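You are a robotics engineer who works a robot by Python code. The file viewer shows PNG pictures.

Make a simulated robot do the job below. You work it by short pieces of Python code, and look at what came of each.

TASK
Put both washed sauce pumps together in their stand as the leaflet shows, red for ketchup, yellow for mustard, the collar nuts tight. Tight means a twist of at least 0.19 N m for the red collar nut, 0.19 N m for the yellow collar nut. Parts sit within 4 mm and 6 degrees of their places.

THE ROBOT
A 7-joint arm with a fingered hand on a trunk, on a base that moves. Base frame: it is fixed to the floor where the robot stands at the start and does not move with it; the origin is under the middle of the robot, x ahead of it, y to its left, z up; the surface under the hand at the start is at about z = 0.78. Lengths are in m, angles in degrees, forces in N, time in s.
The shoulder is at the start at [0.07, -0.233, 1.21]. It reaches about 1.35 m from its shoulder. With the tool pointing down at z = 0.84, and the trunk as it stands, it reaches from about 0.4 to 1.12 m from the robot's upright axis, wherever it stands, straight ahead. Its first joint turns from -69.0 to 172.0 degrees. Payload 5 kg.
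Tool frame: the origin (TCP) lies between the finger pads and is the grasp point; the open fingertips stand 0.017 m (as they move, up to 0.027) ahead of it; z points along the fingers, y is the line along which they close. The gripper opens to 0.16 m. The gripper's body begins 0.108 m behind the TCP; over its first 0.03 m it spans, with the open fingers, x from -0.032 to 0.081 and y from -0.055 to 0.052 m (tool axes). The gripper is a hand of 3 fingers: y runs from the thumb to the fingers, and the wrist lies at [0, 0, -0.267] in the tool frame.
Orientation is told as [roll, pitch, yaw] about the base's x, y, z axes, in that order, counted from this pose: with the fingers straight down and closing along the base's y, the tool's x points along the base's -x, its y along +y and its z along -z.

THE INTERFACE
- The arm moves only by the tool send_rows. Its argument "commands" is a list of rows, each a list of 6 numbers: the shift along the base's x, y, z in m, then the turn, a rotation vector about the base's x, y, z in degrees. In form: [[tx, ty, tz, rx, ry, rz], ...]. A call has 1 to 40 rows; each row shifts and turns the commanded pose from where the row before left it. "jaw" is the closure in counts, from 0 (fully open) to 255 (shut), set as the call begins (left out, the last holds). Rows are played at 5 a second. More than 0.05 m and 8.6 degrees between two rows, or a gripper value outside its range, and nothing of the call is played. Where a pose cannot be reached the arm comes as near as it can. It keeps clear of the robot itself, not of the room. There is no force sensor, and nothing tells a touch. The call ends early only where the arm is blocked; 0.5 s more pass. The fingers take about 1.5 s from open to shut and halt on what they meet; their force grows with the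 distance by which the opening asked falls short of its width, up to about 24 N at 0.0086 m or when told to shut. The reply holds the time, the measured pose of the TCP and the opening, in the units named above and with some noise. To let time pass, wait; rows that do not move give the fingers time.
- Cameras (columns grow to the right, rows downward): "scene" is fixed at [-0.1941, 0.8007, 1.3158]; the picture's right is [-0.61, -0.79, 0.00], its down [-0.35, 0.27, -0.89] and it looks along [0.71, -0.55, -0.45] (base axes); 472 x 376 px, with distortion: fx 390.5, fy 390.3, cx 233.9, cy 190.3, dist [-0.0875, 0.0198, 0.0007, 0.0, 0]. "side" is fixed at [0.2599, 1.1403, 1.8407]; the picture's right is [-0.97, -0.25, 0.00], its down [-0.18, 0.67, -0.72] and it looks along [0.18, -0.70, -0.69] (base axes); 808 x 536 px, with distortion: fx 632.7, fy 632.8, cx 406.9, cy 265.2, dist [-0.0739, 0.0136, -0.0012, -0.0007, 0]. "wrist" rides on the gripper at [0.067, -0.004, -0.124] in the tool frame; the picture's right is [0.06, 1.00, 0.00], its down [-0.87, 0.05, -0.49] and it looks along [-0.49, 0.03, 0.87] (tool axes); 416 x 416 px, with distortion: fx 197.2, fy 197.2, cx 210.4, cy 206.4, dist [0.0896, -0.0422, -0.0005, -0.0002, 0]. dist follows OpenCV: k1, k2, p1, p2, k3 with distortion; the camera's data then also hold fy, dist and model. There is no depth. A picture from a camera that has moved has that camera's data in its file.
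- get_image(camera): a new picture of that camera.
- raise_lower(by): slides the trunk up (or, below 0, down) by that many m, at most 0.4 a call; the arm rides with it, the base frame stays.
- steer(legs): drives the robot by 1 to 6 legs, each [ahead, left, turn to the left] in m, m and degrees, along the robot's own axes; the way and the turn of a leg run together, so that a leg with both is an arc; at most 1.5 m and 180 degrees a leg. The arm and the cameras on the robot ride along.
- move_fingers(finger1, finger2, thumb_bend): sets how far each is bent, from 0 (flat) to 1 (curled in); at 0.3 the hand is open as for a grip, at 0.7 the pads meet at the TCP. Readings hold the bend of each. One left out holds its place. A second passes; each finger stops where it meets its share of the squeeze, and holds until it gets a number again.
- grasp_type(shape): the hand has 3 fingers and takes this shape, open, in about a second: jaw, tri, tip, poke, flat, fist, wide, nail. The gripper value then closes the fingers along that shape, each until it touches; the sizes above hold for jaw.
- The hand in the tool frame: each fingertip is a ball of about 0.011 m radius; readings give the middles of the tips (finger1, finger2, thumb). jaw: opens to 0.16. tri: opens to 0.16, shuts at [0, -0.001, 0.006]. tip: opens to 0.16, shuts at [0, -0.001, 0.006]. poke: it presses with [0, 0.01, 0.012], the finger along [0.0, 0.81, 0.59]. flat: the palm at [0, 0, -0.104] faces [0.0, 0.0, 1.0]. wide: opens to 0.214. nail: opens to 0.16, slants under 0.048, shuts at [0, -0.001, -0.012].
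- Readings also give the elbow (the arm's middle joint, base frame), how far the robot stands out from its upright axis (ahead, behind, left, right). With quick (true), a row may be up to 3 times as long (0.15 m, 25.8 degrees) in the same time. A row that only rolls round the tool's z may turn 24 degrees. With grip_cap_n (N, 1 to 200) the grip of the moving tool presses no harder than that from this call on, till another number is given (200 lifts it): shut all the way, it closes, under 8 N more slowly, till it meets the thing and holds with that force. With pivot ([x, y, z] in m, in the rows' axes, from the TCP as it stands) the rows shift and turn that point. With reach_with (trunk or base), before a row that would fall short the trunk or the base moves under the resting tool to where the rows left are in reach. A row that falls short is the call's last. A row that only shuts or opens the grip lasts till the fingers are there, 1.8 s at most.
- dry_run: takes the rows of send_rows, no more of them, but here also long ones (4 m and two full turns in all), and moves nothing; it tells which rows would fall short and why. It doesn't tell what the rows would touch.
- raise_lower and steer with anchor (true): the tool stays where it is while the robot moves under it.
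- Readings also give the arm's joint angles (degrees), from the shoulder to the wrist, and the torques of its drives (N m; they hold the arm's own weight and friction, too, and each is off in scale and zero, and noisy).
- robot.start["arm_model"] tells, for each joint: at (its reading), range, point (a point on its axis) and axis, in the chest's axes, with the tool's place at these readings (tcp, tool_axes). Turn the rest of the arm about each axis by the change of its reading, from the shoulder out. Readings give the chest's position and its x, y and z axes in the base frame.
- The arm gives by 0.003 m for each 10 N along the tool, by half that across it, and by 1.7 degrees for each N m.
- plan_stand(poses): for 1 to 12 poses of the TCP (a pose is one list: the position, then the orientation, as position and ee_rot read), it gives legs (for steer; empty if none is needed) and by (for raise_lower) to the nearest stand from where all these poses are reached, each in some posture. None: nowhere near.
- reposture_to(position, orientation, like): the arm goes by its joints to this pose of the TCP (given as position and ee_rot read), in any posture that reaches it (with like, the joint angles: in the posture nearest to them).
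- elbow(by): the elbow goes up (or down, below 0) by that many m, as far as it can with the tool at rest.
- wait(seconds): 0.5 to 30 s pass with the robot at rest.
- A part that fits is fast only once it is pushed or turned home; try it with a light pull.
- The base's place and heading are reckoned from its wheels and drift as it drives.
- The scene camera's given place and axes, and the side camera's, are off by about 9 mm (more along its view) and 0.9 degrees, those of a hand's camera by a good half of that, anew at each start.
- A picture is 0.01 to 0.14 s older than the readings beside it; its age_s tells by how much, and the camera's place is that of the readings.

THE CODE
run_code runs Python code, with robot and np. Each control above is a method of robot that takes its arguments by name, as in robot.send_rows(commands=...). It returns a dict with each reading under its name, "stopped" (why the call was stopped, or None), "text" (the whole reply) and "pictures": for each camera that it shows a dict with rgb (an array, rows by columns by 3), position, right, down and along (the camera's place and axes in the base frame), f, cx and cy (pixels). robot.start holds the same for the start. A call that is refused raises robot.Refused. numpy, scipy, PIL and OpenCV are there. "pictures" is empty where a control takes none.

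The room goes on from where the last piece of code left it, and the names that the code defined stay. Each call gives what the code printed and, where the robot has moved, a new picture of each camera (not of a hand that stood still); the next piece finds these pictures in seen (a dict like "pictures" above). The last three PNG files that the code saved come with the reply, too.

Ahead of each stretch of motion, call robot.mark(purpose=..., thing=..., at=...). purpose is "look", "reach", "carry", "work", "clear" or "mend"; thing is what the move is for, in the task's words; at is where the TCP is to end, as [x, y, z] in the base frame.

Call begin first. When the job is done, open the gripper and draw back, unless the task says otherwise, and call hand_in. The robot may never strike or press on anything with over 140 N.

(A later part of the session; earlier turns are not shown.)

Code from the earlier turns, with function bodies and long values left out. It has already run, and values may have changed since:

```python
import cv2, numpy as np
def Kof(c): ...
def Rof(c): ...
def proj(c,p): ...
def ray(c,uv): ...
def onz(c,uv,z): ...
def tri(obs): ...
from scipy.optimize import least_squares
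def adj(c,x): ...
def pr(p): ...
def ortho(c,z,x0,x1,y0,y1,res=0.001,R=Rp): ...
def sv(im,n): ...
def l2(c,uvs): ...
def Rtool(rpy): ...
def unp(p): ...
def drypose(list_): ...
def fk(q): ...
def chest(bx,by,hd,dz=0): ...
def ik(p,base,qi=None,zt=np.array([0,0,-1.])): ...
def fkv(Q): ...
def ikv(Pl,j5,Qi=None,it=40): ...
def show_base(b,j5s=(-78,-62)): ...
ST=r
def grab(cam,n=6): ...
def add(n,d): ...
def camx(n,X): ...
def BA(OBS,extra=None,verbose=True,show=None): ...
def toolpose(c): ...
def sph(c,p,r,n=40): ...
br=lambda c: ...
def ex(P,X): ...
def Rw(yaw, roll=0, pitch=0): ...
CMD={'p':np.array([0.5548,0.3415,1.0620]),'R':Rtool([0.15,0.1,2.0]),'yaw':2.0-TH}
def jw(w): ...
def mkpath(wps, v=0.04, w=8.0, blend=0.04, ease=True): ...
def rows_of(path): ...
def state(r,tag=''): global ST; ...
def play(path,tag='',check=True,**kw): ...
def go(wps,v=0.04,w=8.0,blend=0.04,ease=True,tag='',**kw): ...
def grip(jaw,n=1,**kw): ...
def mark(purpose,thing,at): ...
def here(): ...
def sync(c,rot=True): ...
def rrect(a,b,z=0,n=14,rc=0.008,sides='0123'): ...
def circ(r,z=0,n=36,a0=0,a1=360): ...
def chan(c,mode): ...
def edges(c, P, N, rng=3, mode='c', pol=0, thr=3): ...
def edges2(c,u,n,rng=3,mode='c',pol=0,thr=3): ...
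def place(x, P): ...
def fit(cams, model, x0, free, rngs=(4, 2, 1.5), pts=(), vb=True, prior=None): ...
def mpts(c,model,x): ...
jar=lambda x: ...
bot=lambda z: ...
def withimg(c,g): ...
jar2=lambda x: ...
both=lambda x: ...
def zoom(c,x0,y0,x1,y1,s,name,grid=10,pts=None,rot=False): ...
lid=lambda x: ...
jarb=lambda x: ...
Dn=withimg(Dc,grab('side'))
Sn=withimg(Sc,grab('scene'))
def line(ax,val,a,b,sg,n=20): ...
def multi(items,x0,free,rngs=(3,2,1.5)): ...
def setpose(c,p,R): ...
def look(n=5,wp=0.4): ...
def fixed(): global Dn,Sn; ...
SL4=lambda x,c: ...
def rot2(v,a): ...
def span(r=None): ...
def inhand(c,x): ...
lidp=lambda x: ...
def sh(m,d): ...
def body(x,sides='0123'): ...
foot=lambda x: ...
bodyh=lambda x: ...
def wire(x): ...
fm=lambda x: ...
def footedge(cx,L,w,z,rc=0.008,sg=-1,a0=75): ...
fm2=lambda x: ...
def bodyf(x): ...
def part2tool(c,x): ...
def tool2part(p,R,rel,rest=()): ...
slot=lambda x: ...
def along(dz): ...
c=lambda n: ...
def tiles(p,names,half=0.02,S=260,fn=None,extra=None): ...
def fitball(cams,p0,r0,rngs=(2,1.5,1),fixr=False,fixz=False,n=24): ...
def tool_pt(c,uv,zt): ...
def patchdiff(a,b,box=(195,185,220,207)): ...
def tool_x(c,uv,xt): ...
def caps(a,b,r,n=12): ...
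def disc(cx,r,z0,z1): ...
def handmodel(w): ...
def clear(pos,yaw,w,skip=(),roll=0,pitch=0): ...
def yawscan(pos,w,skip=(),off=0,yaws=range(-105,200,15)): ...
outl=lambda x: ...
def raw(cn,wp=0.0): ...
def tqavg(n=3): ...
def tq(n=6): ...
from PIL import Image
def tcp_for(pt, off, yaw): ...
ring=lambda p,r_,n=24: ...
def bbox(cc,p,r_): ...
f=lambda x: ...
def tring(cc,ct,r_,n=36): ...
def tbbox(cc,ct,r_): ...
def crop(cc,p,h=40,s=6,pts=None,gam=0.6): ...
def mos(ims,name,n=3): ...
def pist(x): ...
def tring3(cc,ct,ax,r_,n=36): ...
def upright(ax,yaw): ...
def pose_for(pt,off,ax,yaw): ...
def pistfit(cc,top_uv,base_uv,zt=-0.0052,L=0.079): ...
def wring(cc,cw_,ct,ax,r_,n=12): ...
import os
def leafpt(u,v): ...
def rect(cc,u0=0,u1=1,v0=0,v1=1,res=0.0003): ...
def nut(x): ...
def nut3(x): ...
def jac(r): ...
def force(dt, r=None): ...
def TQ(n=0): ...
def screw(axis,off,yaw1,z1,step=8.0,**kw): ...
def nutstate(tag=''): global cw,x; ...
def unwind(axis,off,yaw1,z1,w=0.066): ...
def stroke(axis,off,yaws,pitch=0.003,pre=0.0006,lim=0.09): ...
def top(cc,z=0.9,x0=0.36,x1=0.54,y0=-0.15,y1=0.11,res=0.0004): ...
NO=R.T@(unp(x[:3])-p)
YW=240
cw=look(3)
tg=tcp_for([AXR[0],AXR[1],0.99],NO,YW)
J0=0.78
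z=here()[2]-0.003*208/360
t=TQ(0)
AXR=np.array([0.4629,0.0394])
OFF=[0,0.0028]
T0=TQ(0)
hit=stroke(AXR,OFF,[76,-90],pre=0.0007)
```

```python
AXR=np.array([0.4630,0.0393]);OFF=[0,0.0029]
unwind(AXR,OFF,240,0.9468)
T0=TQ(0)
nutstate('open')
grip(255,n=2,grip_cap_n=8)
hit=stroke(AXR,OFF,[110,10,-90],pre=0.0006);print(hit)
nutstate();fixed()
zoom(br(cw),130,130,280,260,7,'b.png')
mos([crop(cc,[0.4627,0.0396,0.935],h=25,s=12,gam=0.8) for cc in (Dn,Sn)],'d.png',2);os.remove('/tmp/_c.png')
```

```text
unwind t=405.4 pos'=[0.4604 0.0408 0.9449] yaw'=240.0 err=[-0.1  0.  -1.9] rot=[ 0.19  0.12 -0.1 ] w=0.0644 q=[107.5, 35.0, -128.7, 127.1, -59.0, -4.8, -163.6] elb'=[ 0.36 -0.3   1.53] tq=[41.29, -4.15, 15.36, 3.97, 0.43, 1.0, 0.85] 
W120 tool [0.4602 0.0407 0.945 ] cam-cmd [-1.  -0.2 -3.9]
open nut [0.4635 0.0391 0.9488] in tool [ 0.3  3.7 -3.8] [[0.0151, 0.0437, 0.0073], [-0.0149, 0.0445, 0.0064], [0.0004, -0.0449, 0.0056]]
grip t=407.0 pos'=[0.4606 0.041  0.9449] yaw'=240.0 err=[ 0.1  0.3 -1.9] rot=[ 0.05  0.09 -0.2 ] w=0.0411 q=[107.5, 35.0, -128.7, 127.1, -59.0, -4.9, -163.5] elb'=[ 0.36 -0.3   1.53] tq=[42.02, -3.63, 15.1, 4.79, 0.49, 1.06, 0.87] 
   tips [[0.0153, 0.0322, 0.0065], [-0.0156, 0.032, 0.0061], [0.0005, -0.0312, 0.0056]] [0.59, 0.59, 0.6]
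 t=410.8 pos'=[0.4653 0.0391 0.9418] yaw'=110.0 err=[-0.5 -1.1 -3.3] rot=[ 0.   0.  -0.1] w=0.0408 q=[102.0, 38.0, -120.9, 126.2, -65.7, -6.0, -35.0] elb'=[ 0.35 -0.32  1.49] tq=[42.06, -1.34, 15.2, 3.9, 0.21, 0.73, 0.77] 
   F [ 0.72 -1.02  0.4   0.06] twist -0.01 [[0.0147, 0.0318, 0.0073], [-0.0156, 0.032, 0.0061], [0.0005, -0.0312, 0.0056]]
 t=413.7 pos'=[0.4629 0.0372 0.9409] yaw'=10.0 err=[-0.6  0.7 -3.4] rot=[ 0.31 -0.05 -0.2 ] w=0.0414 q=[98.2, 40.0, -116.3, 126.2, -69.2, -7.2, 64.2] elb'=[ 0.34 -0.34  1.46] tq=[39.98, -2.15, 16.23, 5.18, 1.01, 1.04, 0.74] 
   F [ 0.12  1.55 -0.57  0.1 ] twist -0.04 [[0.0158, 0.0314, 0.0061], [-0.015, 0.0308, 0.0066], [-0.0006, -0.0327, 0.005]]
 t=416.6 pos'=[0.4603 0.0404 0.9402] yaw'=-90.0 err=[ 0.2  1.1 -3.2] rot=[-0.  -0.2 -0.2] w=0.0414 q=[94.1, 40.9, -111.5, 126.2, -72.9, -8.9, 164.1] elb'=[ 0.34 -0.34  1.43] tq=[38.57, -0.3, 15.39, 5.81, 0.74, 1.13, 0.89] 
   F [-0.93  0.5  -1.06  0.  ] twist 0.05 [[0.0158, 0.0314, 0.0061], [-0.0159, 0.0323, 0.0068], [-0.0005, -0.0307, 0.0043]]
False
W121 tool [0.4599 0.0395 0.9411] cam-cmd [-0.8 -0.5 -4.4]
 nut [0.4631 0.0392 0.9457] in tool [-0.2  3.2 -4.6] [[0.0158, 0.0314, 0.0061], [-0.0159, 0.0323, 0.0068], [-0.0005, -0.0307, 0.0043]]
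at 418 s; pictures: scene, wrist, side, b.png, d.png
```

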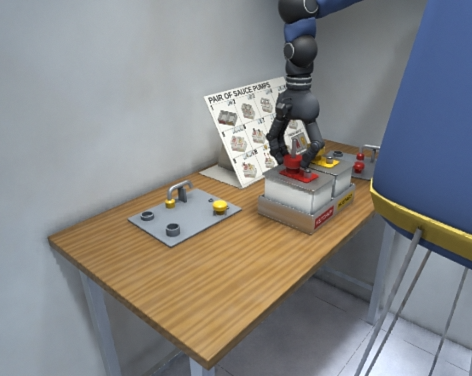

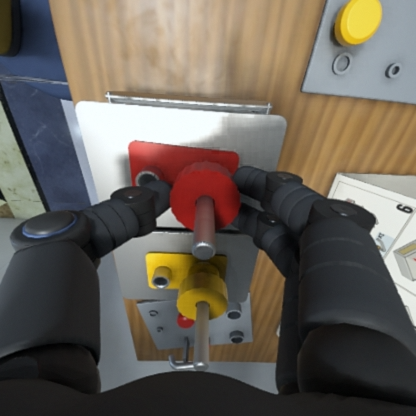

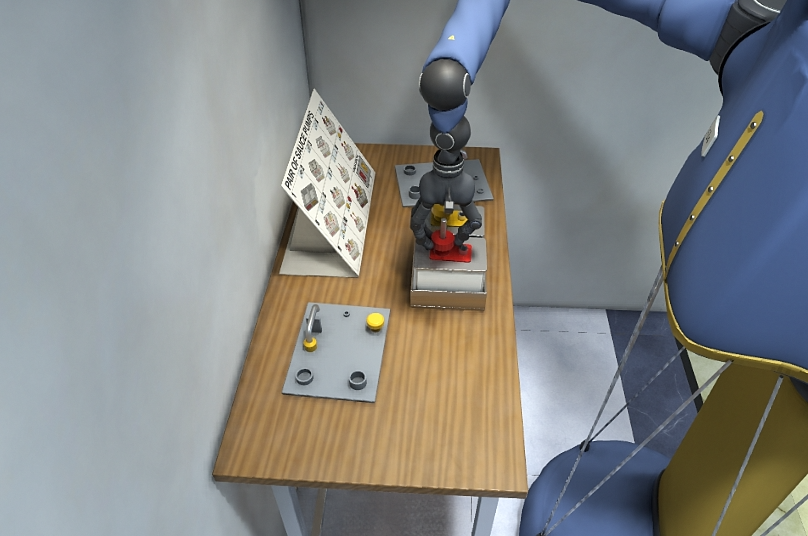

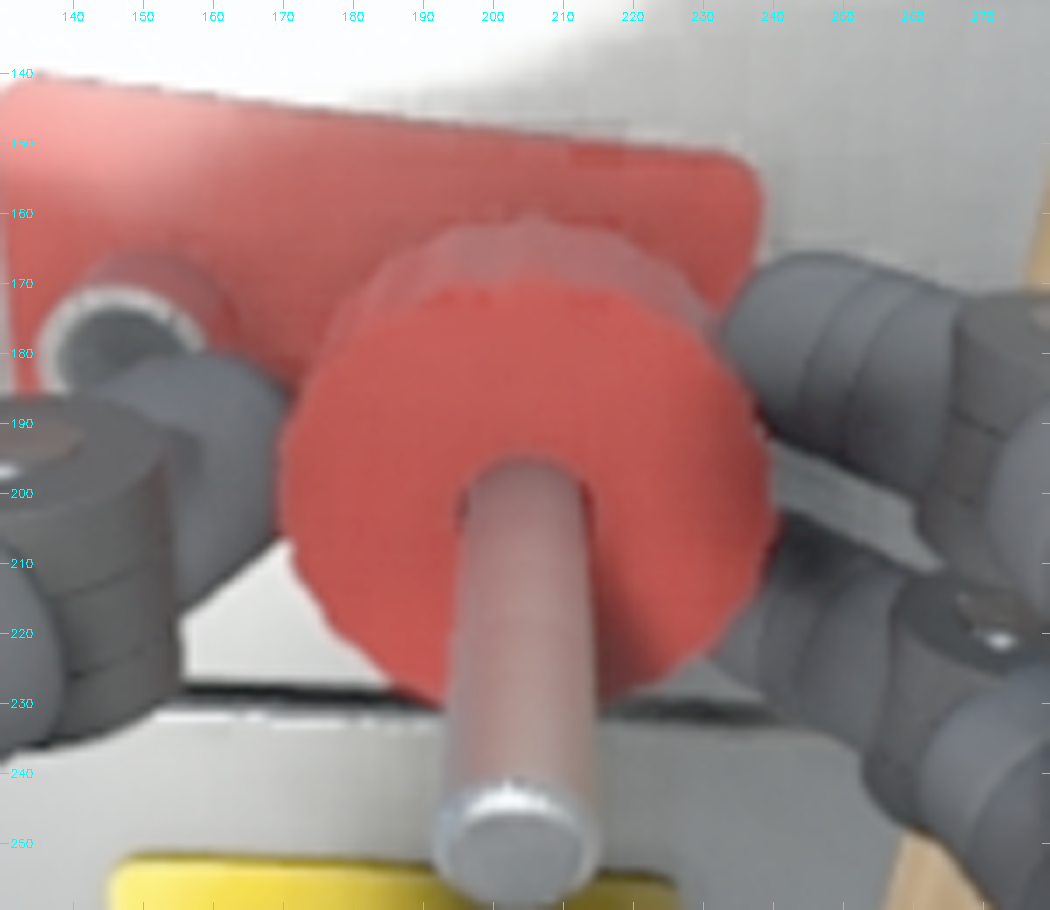

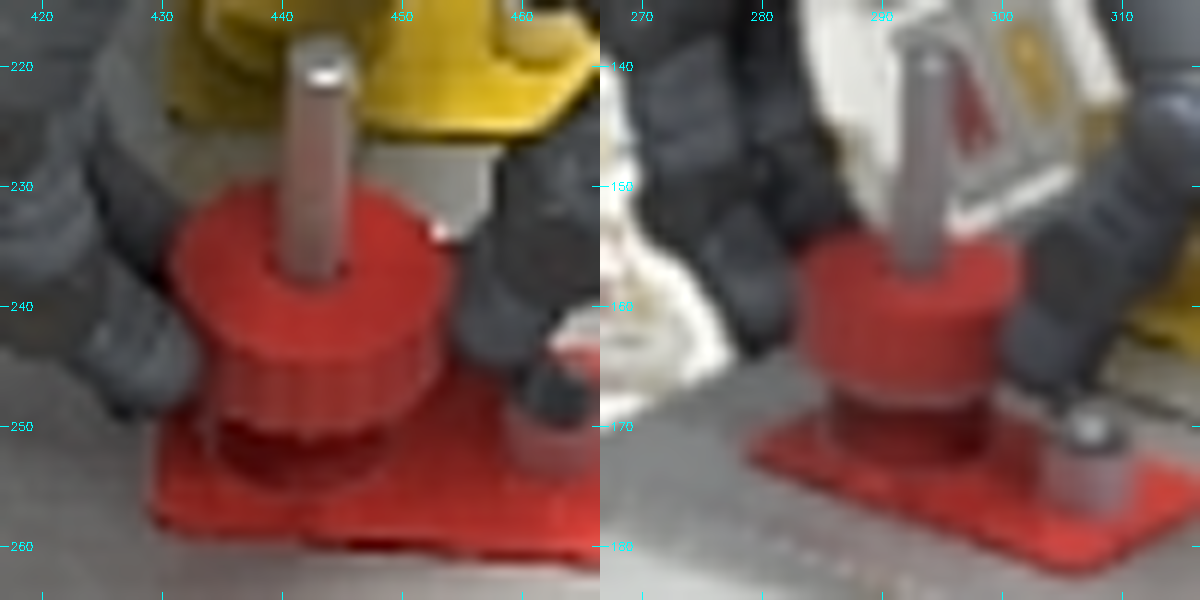

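```python
unwind(AXR,OFF,240,0.9455)
T0=TQ(0)
nutstate('open')
grip(255,n=2,grip_cap_n=8)
hit=stroke(AXR,OFF,[168,128,88,48,8,-32,-72],pre=0.0006);print(hit)
nutstate();fixed()
mos([top(c('W121'),0.902),top(cw,0.902),top(c('W72'),0.902),top(Dn,0.902)],'a.png',2)
mos([crop(cc,[0.4627,0.0396,0.935],h=25,s=12,gam=0.8) for cc in (Dn,Sn)],'d.png',2);os.remove('/tmp/_c.png')
```

```text
unwind t=422.4 pos'=[0.4603 0.04   0.9416] yaw'=240.0 err=[-0.2 -0.8 -3.9] rot=[0.1  0.17 0.1 ] w=0.0651 q=[106.1, 35.7, -127.5, 126.9, -60.0, -5.4, -164.3] elb'=[ 0.36 -0.31  1.52] tq=[41.35, -2.43, 15.41, 4.19, 0.41, 0.95, 0.74] 
W122 tool [0.4602 0.0402 0.943 ] cam-cmd [-0.8 -0.9 -4.3]
open nut [0.4639 0.0388 0.9462] in tool [ 0.6  3.9 -3.2] [[0.0155, 0.0429, 0.0072], [-0.0149, 0.0434, 0.0058], [-0.0002, -0.0438, 0.0055]]
grip t=424.1 pos'=[0.461  0.04   0.9402] yaw'=240.0 err=[ 0.5 -0.7 -5.3] rot=[ 0.1   0.17 -0.1 ] w=0.0421 q=[106.0, 35.7, -127.5, 126.9, -60.0, -5.5, -164.1] elb'=[ 0.36 -0.31  1.52] tq=[41.96, -3.28, 15.61, 5.61, 0.68, 1.29, 0.77] 
   tips [[0.0147, 0.032, 0.0059], [-0.0154, 0.0305, 0.0052], [-0.0001, -0.0315, 0.0042]] [0.59, 0.6, 0.6]
 t=426.2 pos'=[0.4633 0.0419 0.9403] yaw'=168.0 err=[-0.3 -0.2 -4. ] rot=[ 0.22  0.06 -0.1 ] w=0.0417 q=[102.8, 37.1, -123.3, 126.2, -63.3, -6.4, -92.9] elb'=[ 0.35 -0.32  1.5 ] tq=[41.41, -2.9, 16.36, 5.65, 0.87, 1.12, 0.76] 
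   F [-0.5   1.48  1.26 -0.01] twist -0.02 [[0.0147, 0.032, 0.0059], [-0.0152, 0.0321, 0.0053], [0.0003, -0.0313, 0.004]]
 t=427.7 pos'=[0.4657 0.0402 0.9404] yaw'=128.0 err=[ 0.4 -0.9 -3.6] rot=[ 0.2 -0.1  0.2] w=0.0415 q=[101.1, 37.9, -121.5, 125.9, -64.8, -7.1, -53.7] elb'=[ 0.35 -0.32  1.49] tq=[41.29, -2.52, 16.42, 5.64, 1.22, 1.28, 0.96] 
   F [-0.91  2.42  1.26 -0.25] twist 0.213 [[0.0151, 0.0309, 0.0059], [-0.0152, 0.0321, 0.0053], [0.0003, -0.0313, 0.004]]
True
W123 tool [0.4654 0.041  0.9414] cam-cmd [-0.1  0.7 -4.9]
 nut [0.4628 0.0394 0.9456] in tool [-0.3  3.  -4.2] [[0.0151, 0.0309, 0.0059], [-0.0152, 0.0321, 0.0053], [0.0003, -0.0313, 0.004]]
at 429 s; pictures: scene, wrist, side, a.png, d.png
```

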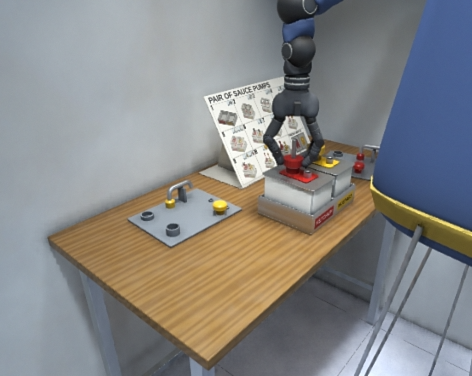

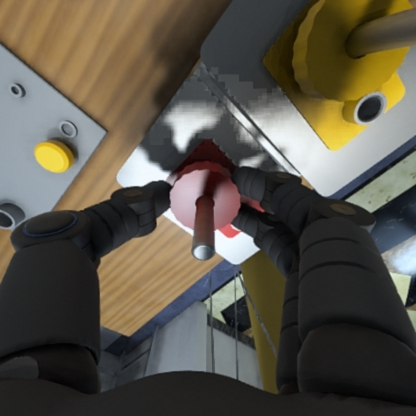

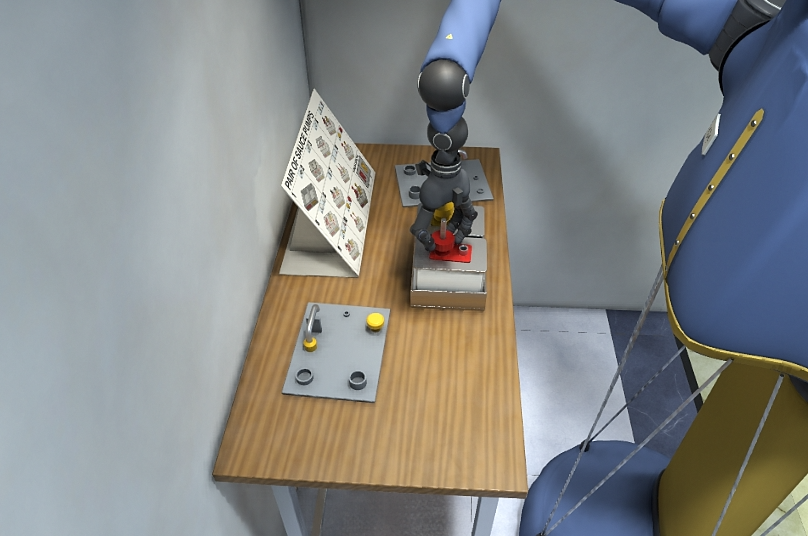

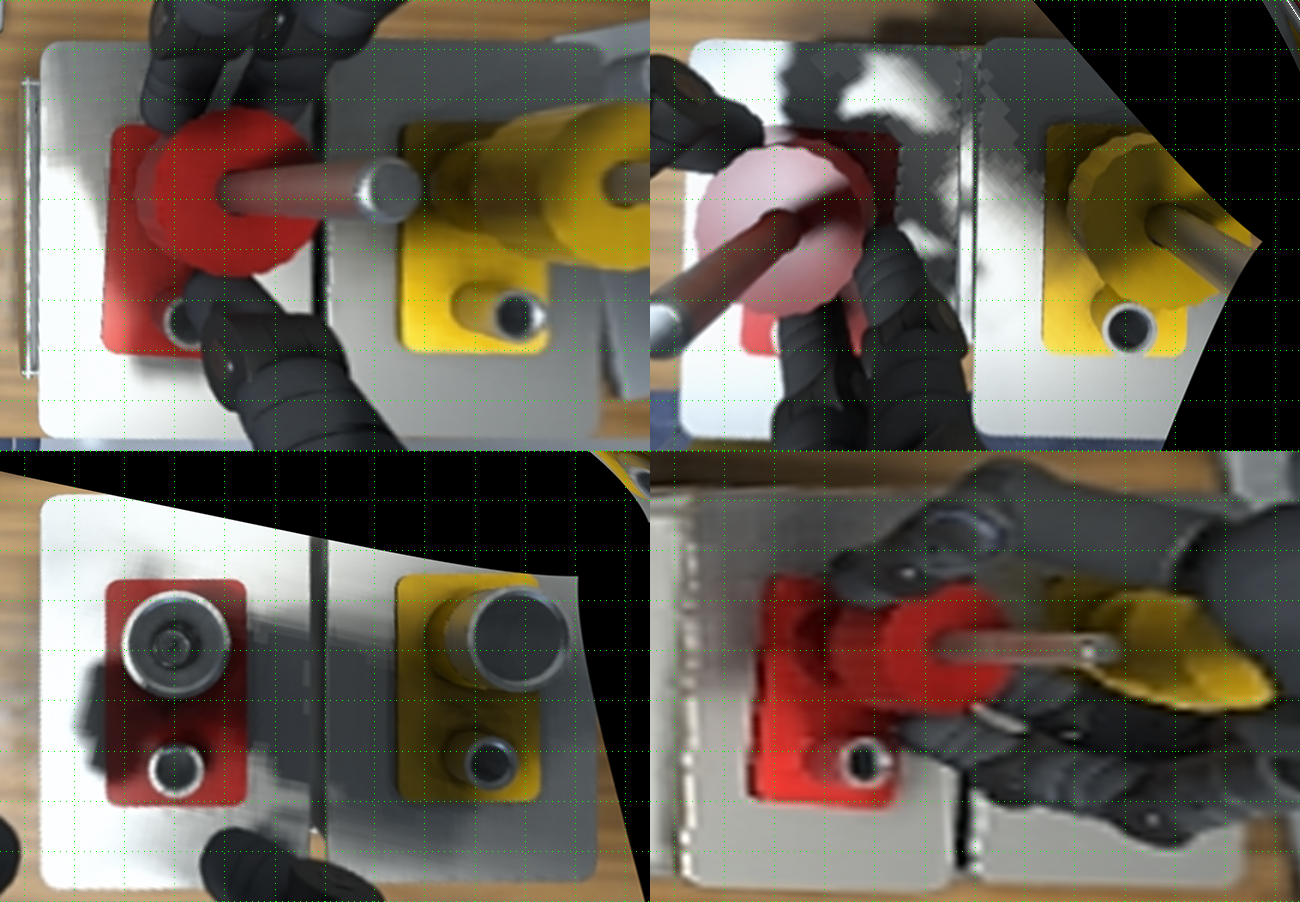

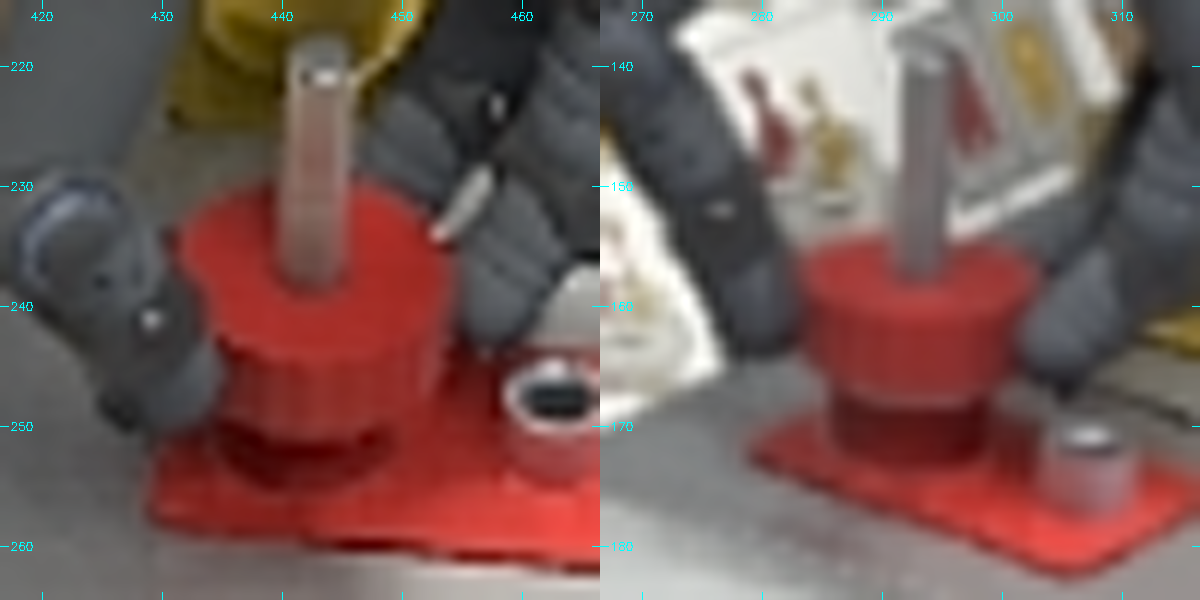

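```python
J0=0.795
grip(255,n=1,grip_cap_n=15)
for i in range(4):
    screw(AXR,OFF,CMD['yaw']-(4 if i==0 else 2.5),here()[2]-0.0001);t=TQ(3);print('   F',force(t-T0).round(2),'twist',round(t[6]-J0,3),ST['fingertips'])
    if t[6]-J0>0.28: break
nutstate();fixed()
mos([top(c('W123'),0.902),top(cw,0.902),top(Sn,0.902),top(Dn,0.902)],'a.png',2)
print(ST['text'])
```

```text
grip t=429.1 pos'=[0.4656 0.0402 0.9404] yaw'=128.0 err=[ 0.3 -0.9 -3.6] rot=[ 0.2 -0.1  0.4] w=0.0407 q=[101.1, 37.8, -121.5, 125.9, -64.9, -7.1, -53.8] elb'=[ 0.35 -0.32  1.49] tq=[41.41, -3.21, 16.4, 5.35, 1.13, 1.46, 1.03] 
   tips [[0.0151, 0.0309, 0.0059], [-0.0152, 0.0305, 0.0059], [0.0003, -0.0313, 0.004]] [0.6, 0.6, 0.6]
 t=429.7 pos'=[0.4658 0.0402 0.9404] yaw'=124.0 err=[ 0.4 -0.8 -3.5] rot=[ 0.14 -0.03  0.5 ] w=0.0405 q=[100.8, 37.9, -121.1, 125.8, -65.2, -7.1, -49.9] elb'=[ 0.35 -0.32  1.49] tq=[40.45, -2.98, 16.62, 6.08, 1.16, 1.39, 1.12] 
   F [-1.19  3.07  0.85 -0.36] twist 0.305 [[0.0151, 0.0309, 0.0059], [-0.0152, 0.0305, 0.0059], [0.0003, -0.0313, 0.004]]
W124 tool [0.4652 0.0405 0.9417] cam-cmd [-1.1 -0.7 -3.8]
 nut [0.4623 0.0389 0.9457] in tool [-0.4  3.3 -4.1] [[0.0151, 0.0309, 0.0059], [-0.0152, 0.0305, 0.0059], [0.0003, -0.0313, 0.004]]
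t: 429.7
position: [0.4482, 0.133, 0.9404]
ee_rot: [-0.1, -0.1, 136.1]
grip_width: 0.0405
shape: tip
bend: [0.6, 0.6, 0.6]
fingertips: [[0.0151, 0.0309, 0.0059], [-0.0152, 0.0305, 0.0059], [0.0003, -0.0313, 0.004]]
joint angles: [100.8, 37.9, -121.1, 125.8, -65.2, -7.1, -49.9]
joint torques: [40.45, -2.98, 16.62, 6.08, 1.16, 1.39, 1.12]
elbow: [0.4108, -0.2459, 1.487]
joints allow a turn about the tool's z of: [220.0, -120.0]
trunk travel left (down, up): [-0.805, 0.135]
robot x, y, heading: [-0.1385, 0.2903, 2.3]
stands out: [0.652, 0.28, 0.28, 0.654]
chest position: [-0.1312, 0.2814, 1.4159]
chest axes: [[0.9993, 0.0358, -0.0044], [-0.0358, 0.9994, 0.0041], [0.0045, -0.004, 1.0]]
at 431 s; pictures: scene, wrist, side, a.png
```

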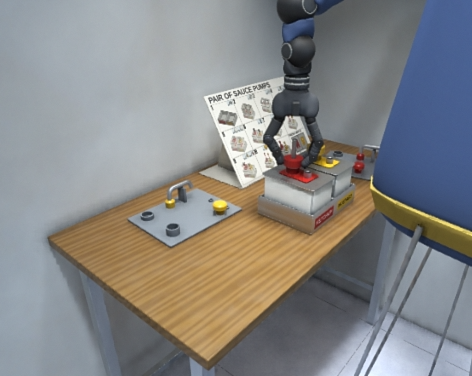

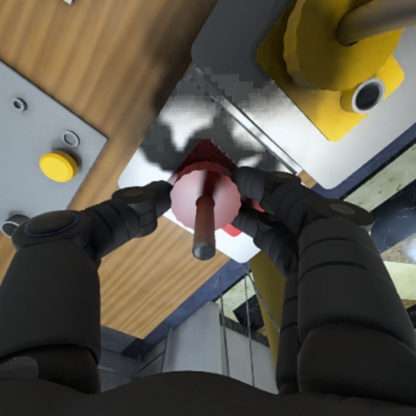

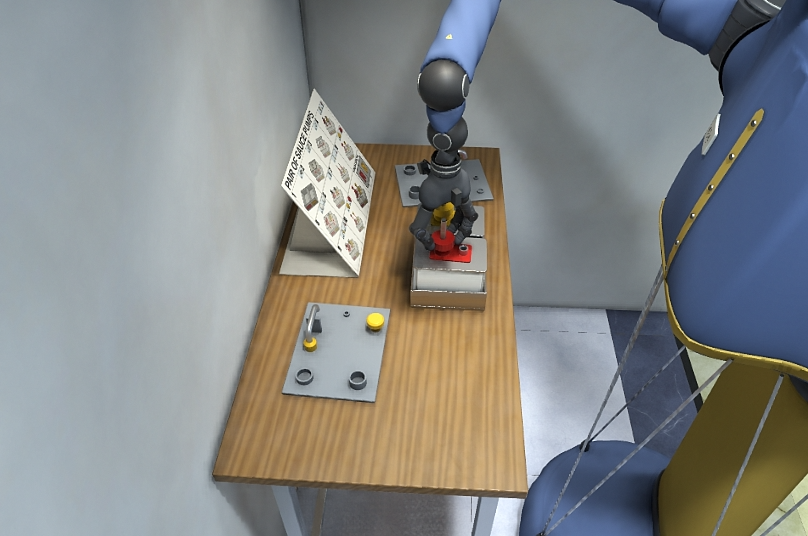

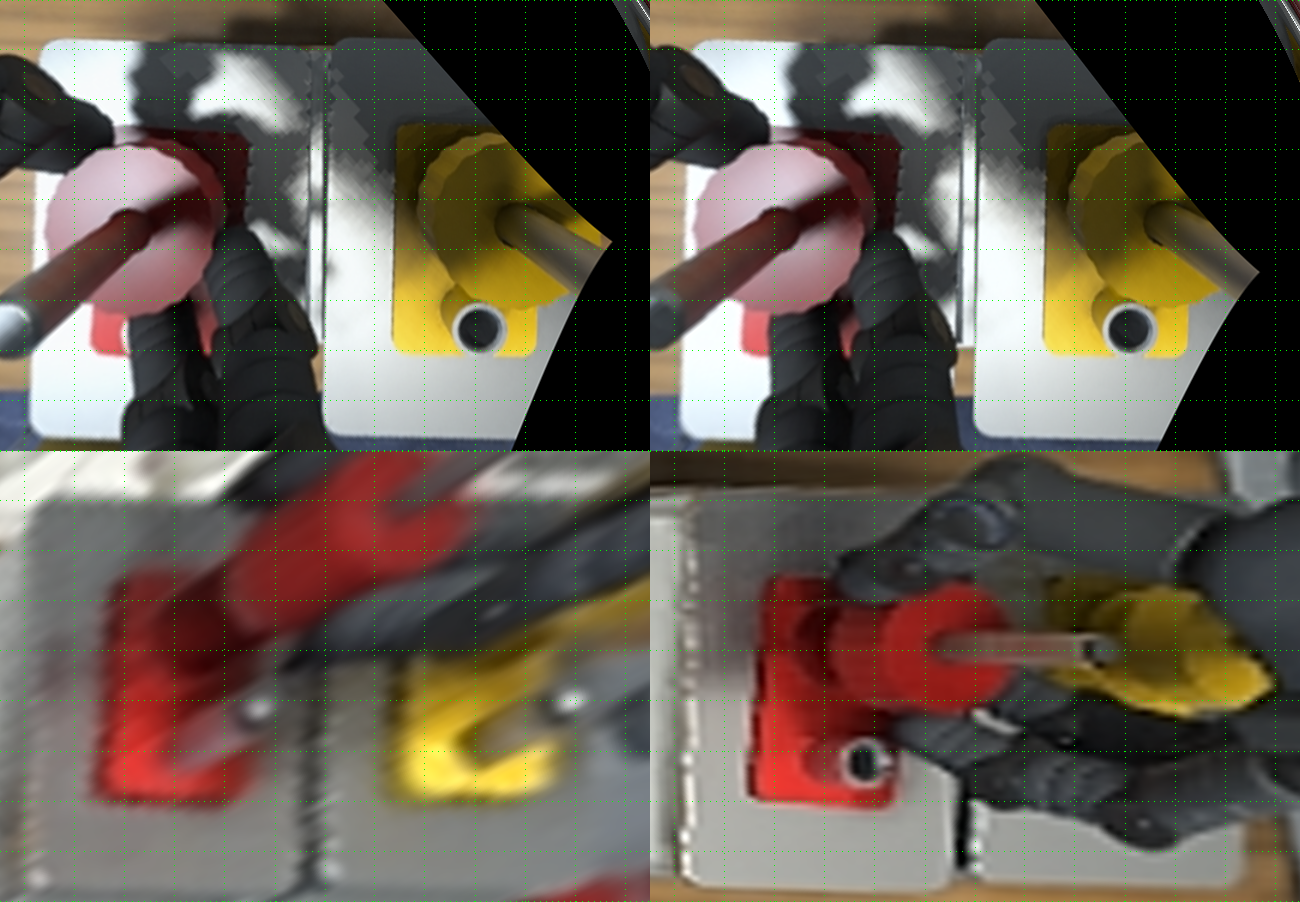

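```python
screw(AXR,OFF,CMD['yaw']+6.5,here()[2]+0.0004,step=2.2,grip_cap_n=7);t=TQ(1);print('   F',force(t-T0).round(2),'twist',round(t[6]-J0,3),ST['fingertips'])
nutstate();fixed()
mos([top(c('W124'),0.902),top(cw,0.902),top(c('W72'),0.902),top(Dn,0.902)],'a.png',2)
def gam(cc,g=0.6): return np.clip((cc['rgb'].astype(float)/255)**g*255,0,255).astype(np.uint8)
ims=[]
for k,box in (('W95',(120,50,330,150)),('W96',(120,50,330,150)),('W111',(85,50,295,150)),('W112',(85,40,295,140))):
    zoom(gam(c(k)),*box,4,'/tmp/_c.png');ims.append(np.array(Image.open('/tmp/_c.png').convert('RGB')))
mos(ims,'b.png',2);os.remove('/tmp/_c.png')
```

```text
t=432.2 pos'=[0.4642 0.042  0.9404] yaw'=130.5 err=[-1.   0.8 -3.9] rot=[ 0.15  0.13 -0.  ] w=0.0407 q=[100.9, 37.7, -121.2, 125.8, -65.1, -6.8, -55.7] elb'=[ 0.36 -0.32  1.49] tq=[41.97, -1.52, 16.19, 4.8, 0.44, 0.79, 0.69] 
   F [ 0.69 -0.46  1.3   0.03] twist -0.08 [[0.0146, 0.031, 0.0077], [-0.015, 0.0309, 0.0068], [-0.0009, -0.0309, 0.0052]]
W125 tool [0.4648 0.0419 0.9414] cam-cmd [-0.4  1.6 -5.8]
 nut [0.4622 0.0402 0.9451] in tool [-0.4  3.1 -3.8] [[0.0146, 0.031, 0.0077], [-0.015, 0.0309, 0.0068], [-0.0009, -0.0309, 0.0052]]
at 433 s; pictures: scene, wrist, side, a.png, b.png
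```

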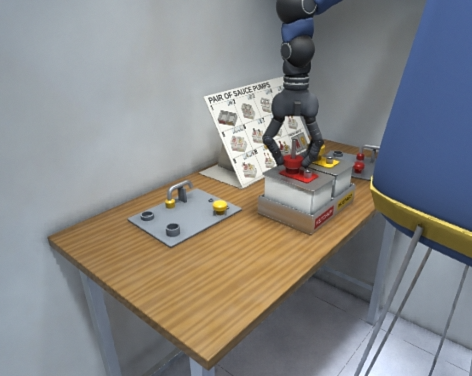

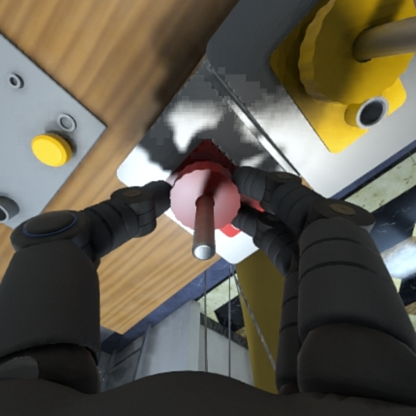

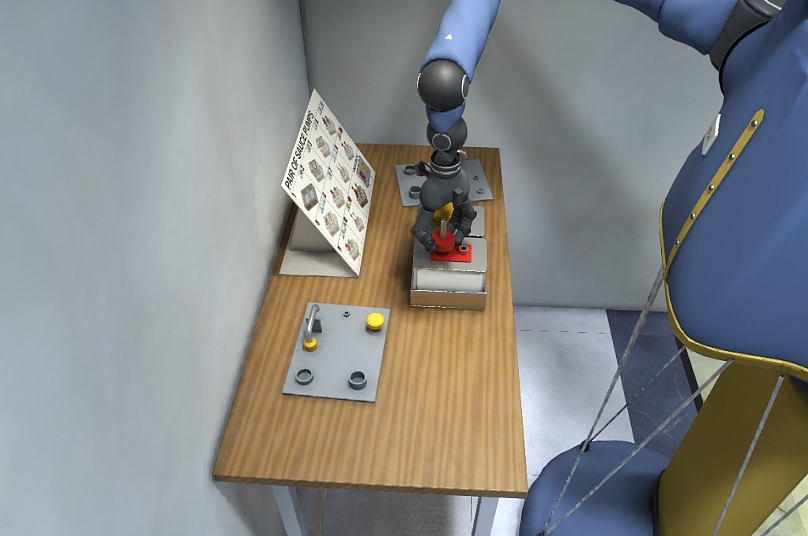

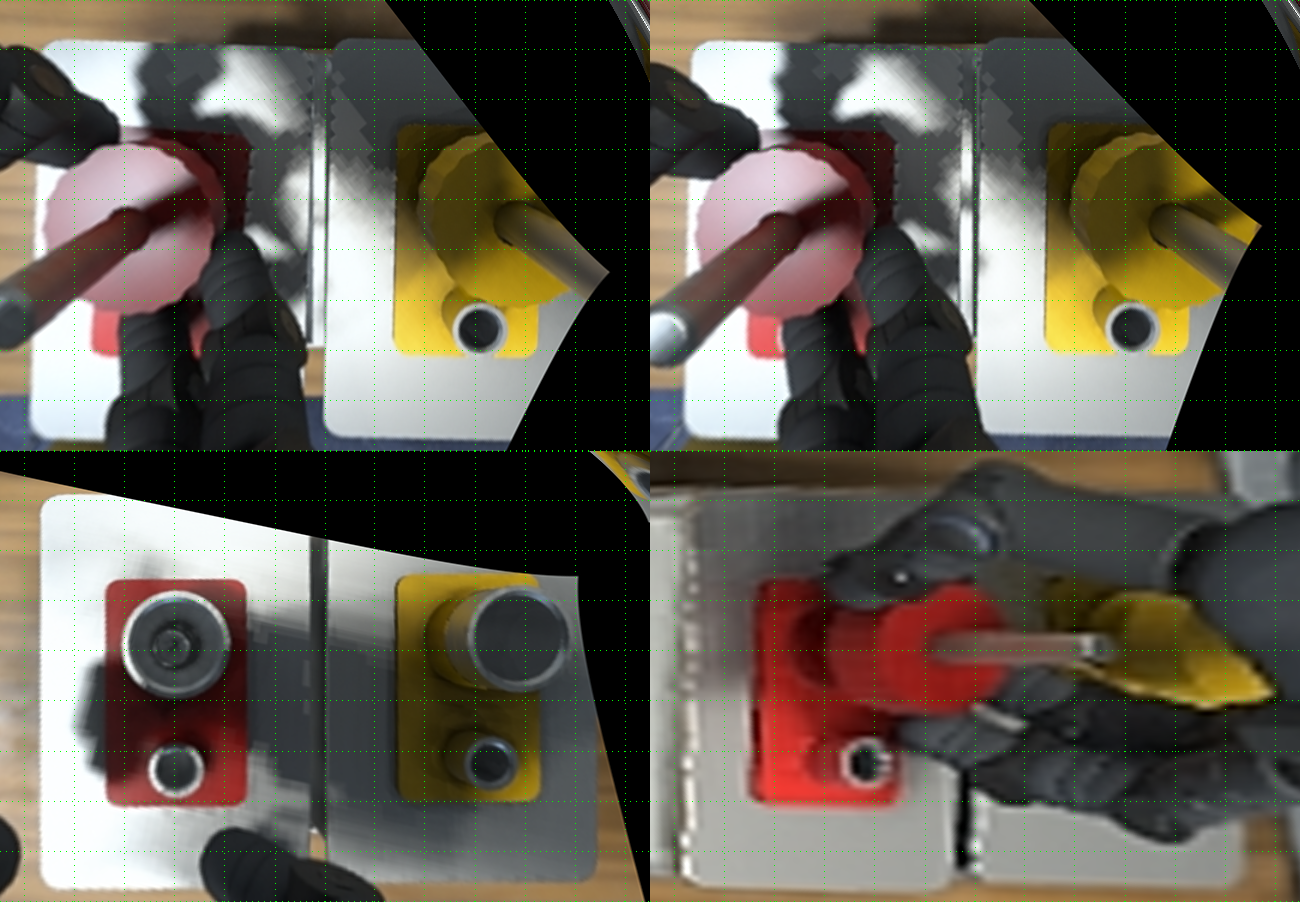

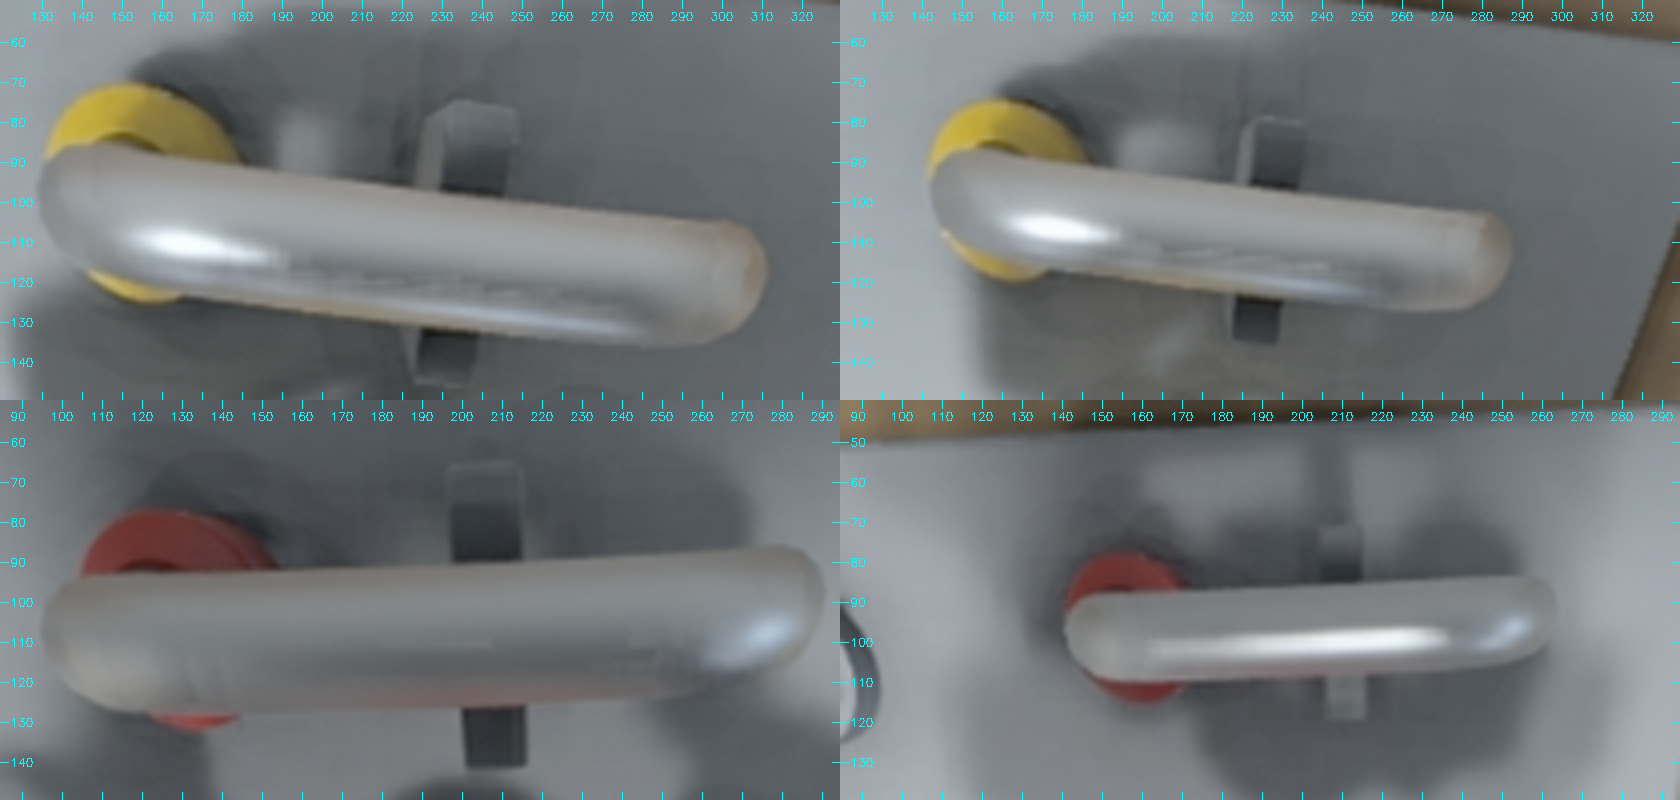

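```python
def tube_pts(cc,Pw,r_):
    # silhouette points and normals of a polyline tube
    Tn=np.gradient(Pw,axis=0);Tn/=np.linalg.norm(Tn,axis=1,keepdims=True)
    V=Pw-cc['position'];V/=np.linalg.norm(V,axis=1,keepdims=True);N=np.cross(Tn,V);N/=np.linalg.norm(N,axis=1,keepdims=True)
    return np.vstack([Pw+r_*N,Pw-r_*N]),np.vstack([N,-N])
# part frame: origin socket bottom centre, +x along the spout; x[6]=socket r, x[7]=socket h, x[8]=tube r, x[9]=height of run at 0.04, x[10]=slope
def spout_line(x,n=10): s=np.linspace(0.018,0.058,n);return np.c_[s,0*s,x[9]+x[10]*(s-0.04)]
def spout_curves(cc,x):
    out=[]
    L,R=place(x,spout_line(x));out.append(tube_pts(cc,L,x[8]))
    o=(cc['position']-unp(x[:3]))@R;a0=np.degrees(np.arctan2(o[1],o[0]))
    Pt,Nt=circ(x[6],x[7],24,a0+90,a0+270);Pw,_=place(x,Pt);out.append((Pw,Nt@R.T))
    Pt,Nt=circ(x[6],0,14,a0-70,a0+70);Pw,_=place(x,Pt);out.append((Pw,Nt@R.T))
    return out
def fit_spout(cams,x0,free,rngs=(3,2,1.2)):
    x=np.array(x0,float)
    for rng in rngs:
        E=[]
        for cc in cams:
            for j,(Pw,N) in enumerate(spout_curves(cc,x)):
                e,n,ok=edges(cc,Pw,N,rng,'c',0)
                if j>0:
                    # keep only socket edges that have the part's colour just inside
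                    q=np.clip((e-1.5*n).round().astype(int),0,[cc['rgb'].shape[1]-1,cc['rgb'].shape[0]-1]);col=cc['rgb'][q[:,1],q[:,0]].astype(float)
                    ok=ok&((col[:,0]-col[:,2])>0.35*col[:,0])
                E.append((cc,j,e,n,ok))
        def res(y):
            z=x.copy();z[free]=y;cv={id(cc):spout_curves(cc,z) for cc in cams}
            return np.concatenate([(((proj(cc,cv[id(cc)][j][0])-e)*n).sum(1))[ok] for cc,j,e,n,ok in E])
        s=least_squares(res,x[free],loss='cauchy',f_scale=0.6,x_scale='jac');x[free]=s.x
    print('spout',x.round(4),'med',np.median(np.abs(s.fun)).round(2),len(s.fun));return x
def show_spout(cc,x,h=60,s=4):
    pts=np.vstack([proj(cc,a_) for a_,_ in spout_curves(cc,x)]);return crop(cc,pr(place(x,np.array([[0.02,0,0.03]]))[0][0]),h=h,s=s,pts=pts)
cy_=[c(k) for k in ('W84','W85','W95','W96','W33')]
SPy=fit_spout(cy_,[0.7345,0.2308,0.790,-93.7,0,0,0.0135,0.0165,0.006,0.053,0.03],[0,1,3,6,7,8,9,10],rngs=(5,3,1.5))
mos([show_spout(cc,SPy,70,4) for cc in cy_]+[show_spout(Dn,SPy,35,8)],'a.png',3)
cr_=[c(k) for k in ('W111','W112','W55','W56','W68','W90')]
SPr=fit_spout(cr_,[0.476,-0.430,0.790,-170,0,0,*SPy[6:]],[0,1,3,6,7,8,9,10],rngs=(8,4,1.5))
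mos([show_spout(cc,SPr,70,4) for cc in cr_],'b.png',3);os.remove('/tmp/_c.png')
```

```text
spout [  0.7334   0.2319   0.79   -92.3321   0.       0.       0.014    0.0106   0.0064   0.0512   0.0651] med 0.23 179
spout [   0.4765   -0.4306    0.79   -172.1967    0.        0.        0.012     0.014     0.0058    0.0519   -0.1637] med 0.45 77
at 433 s; pictures: a.png, b.png
```

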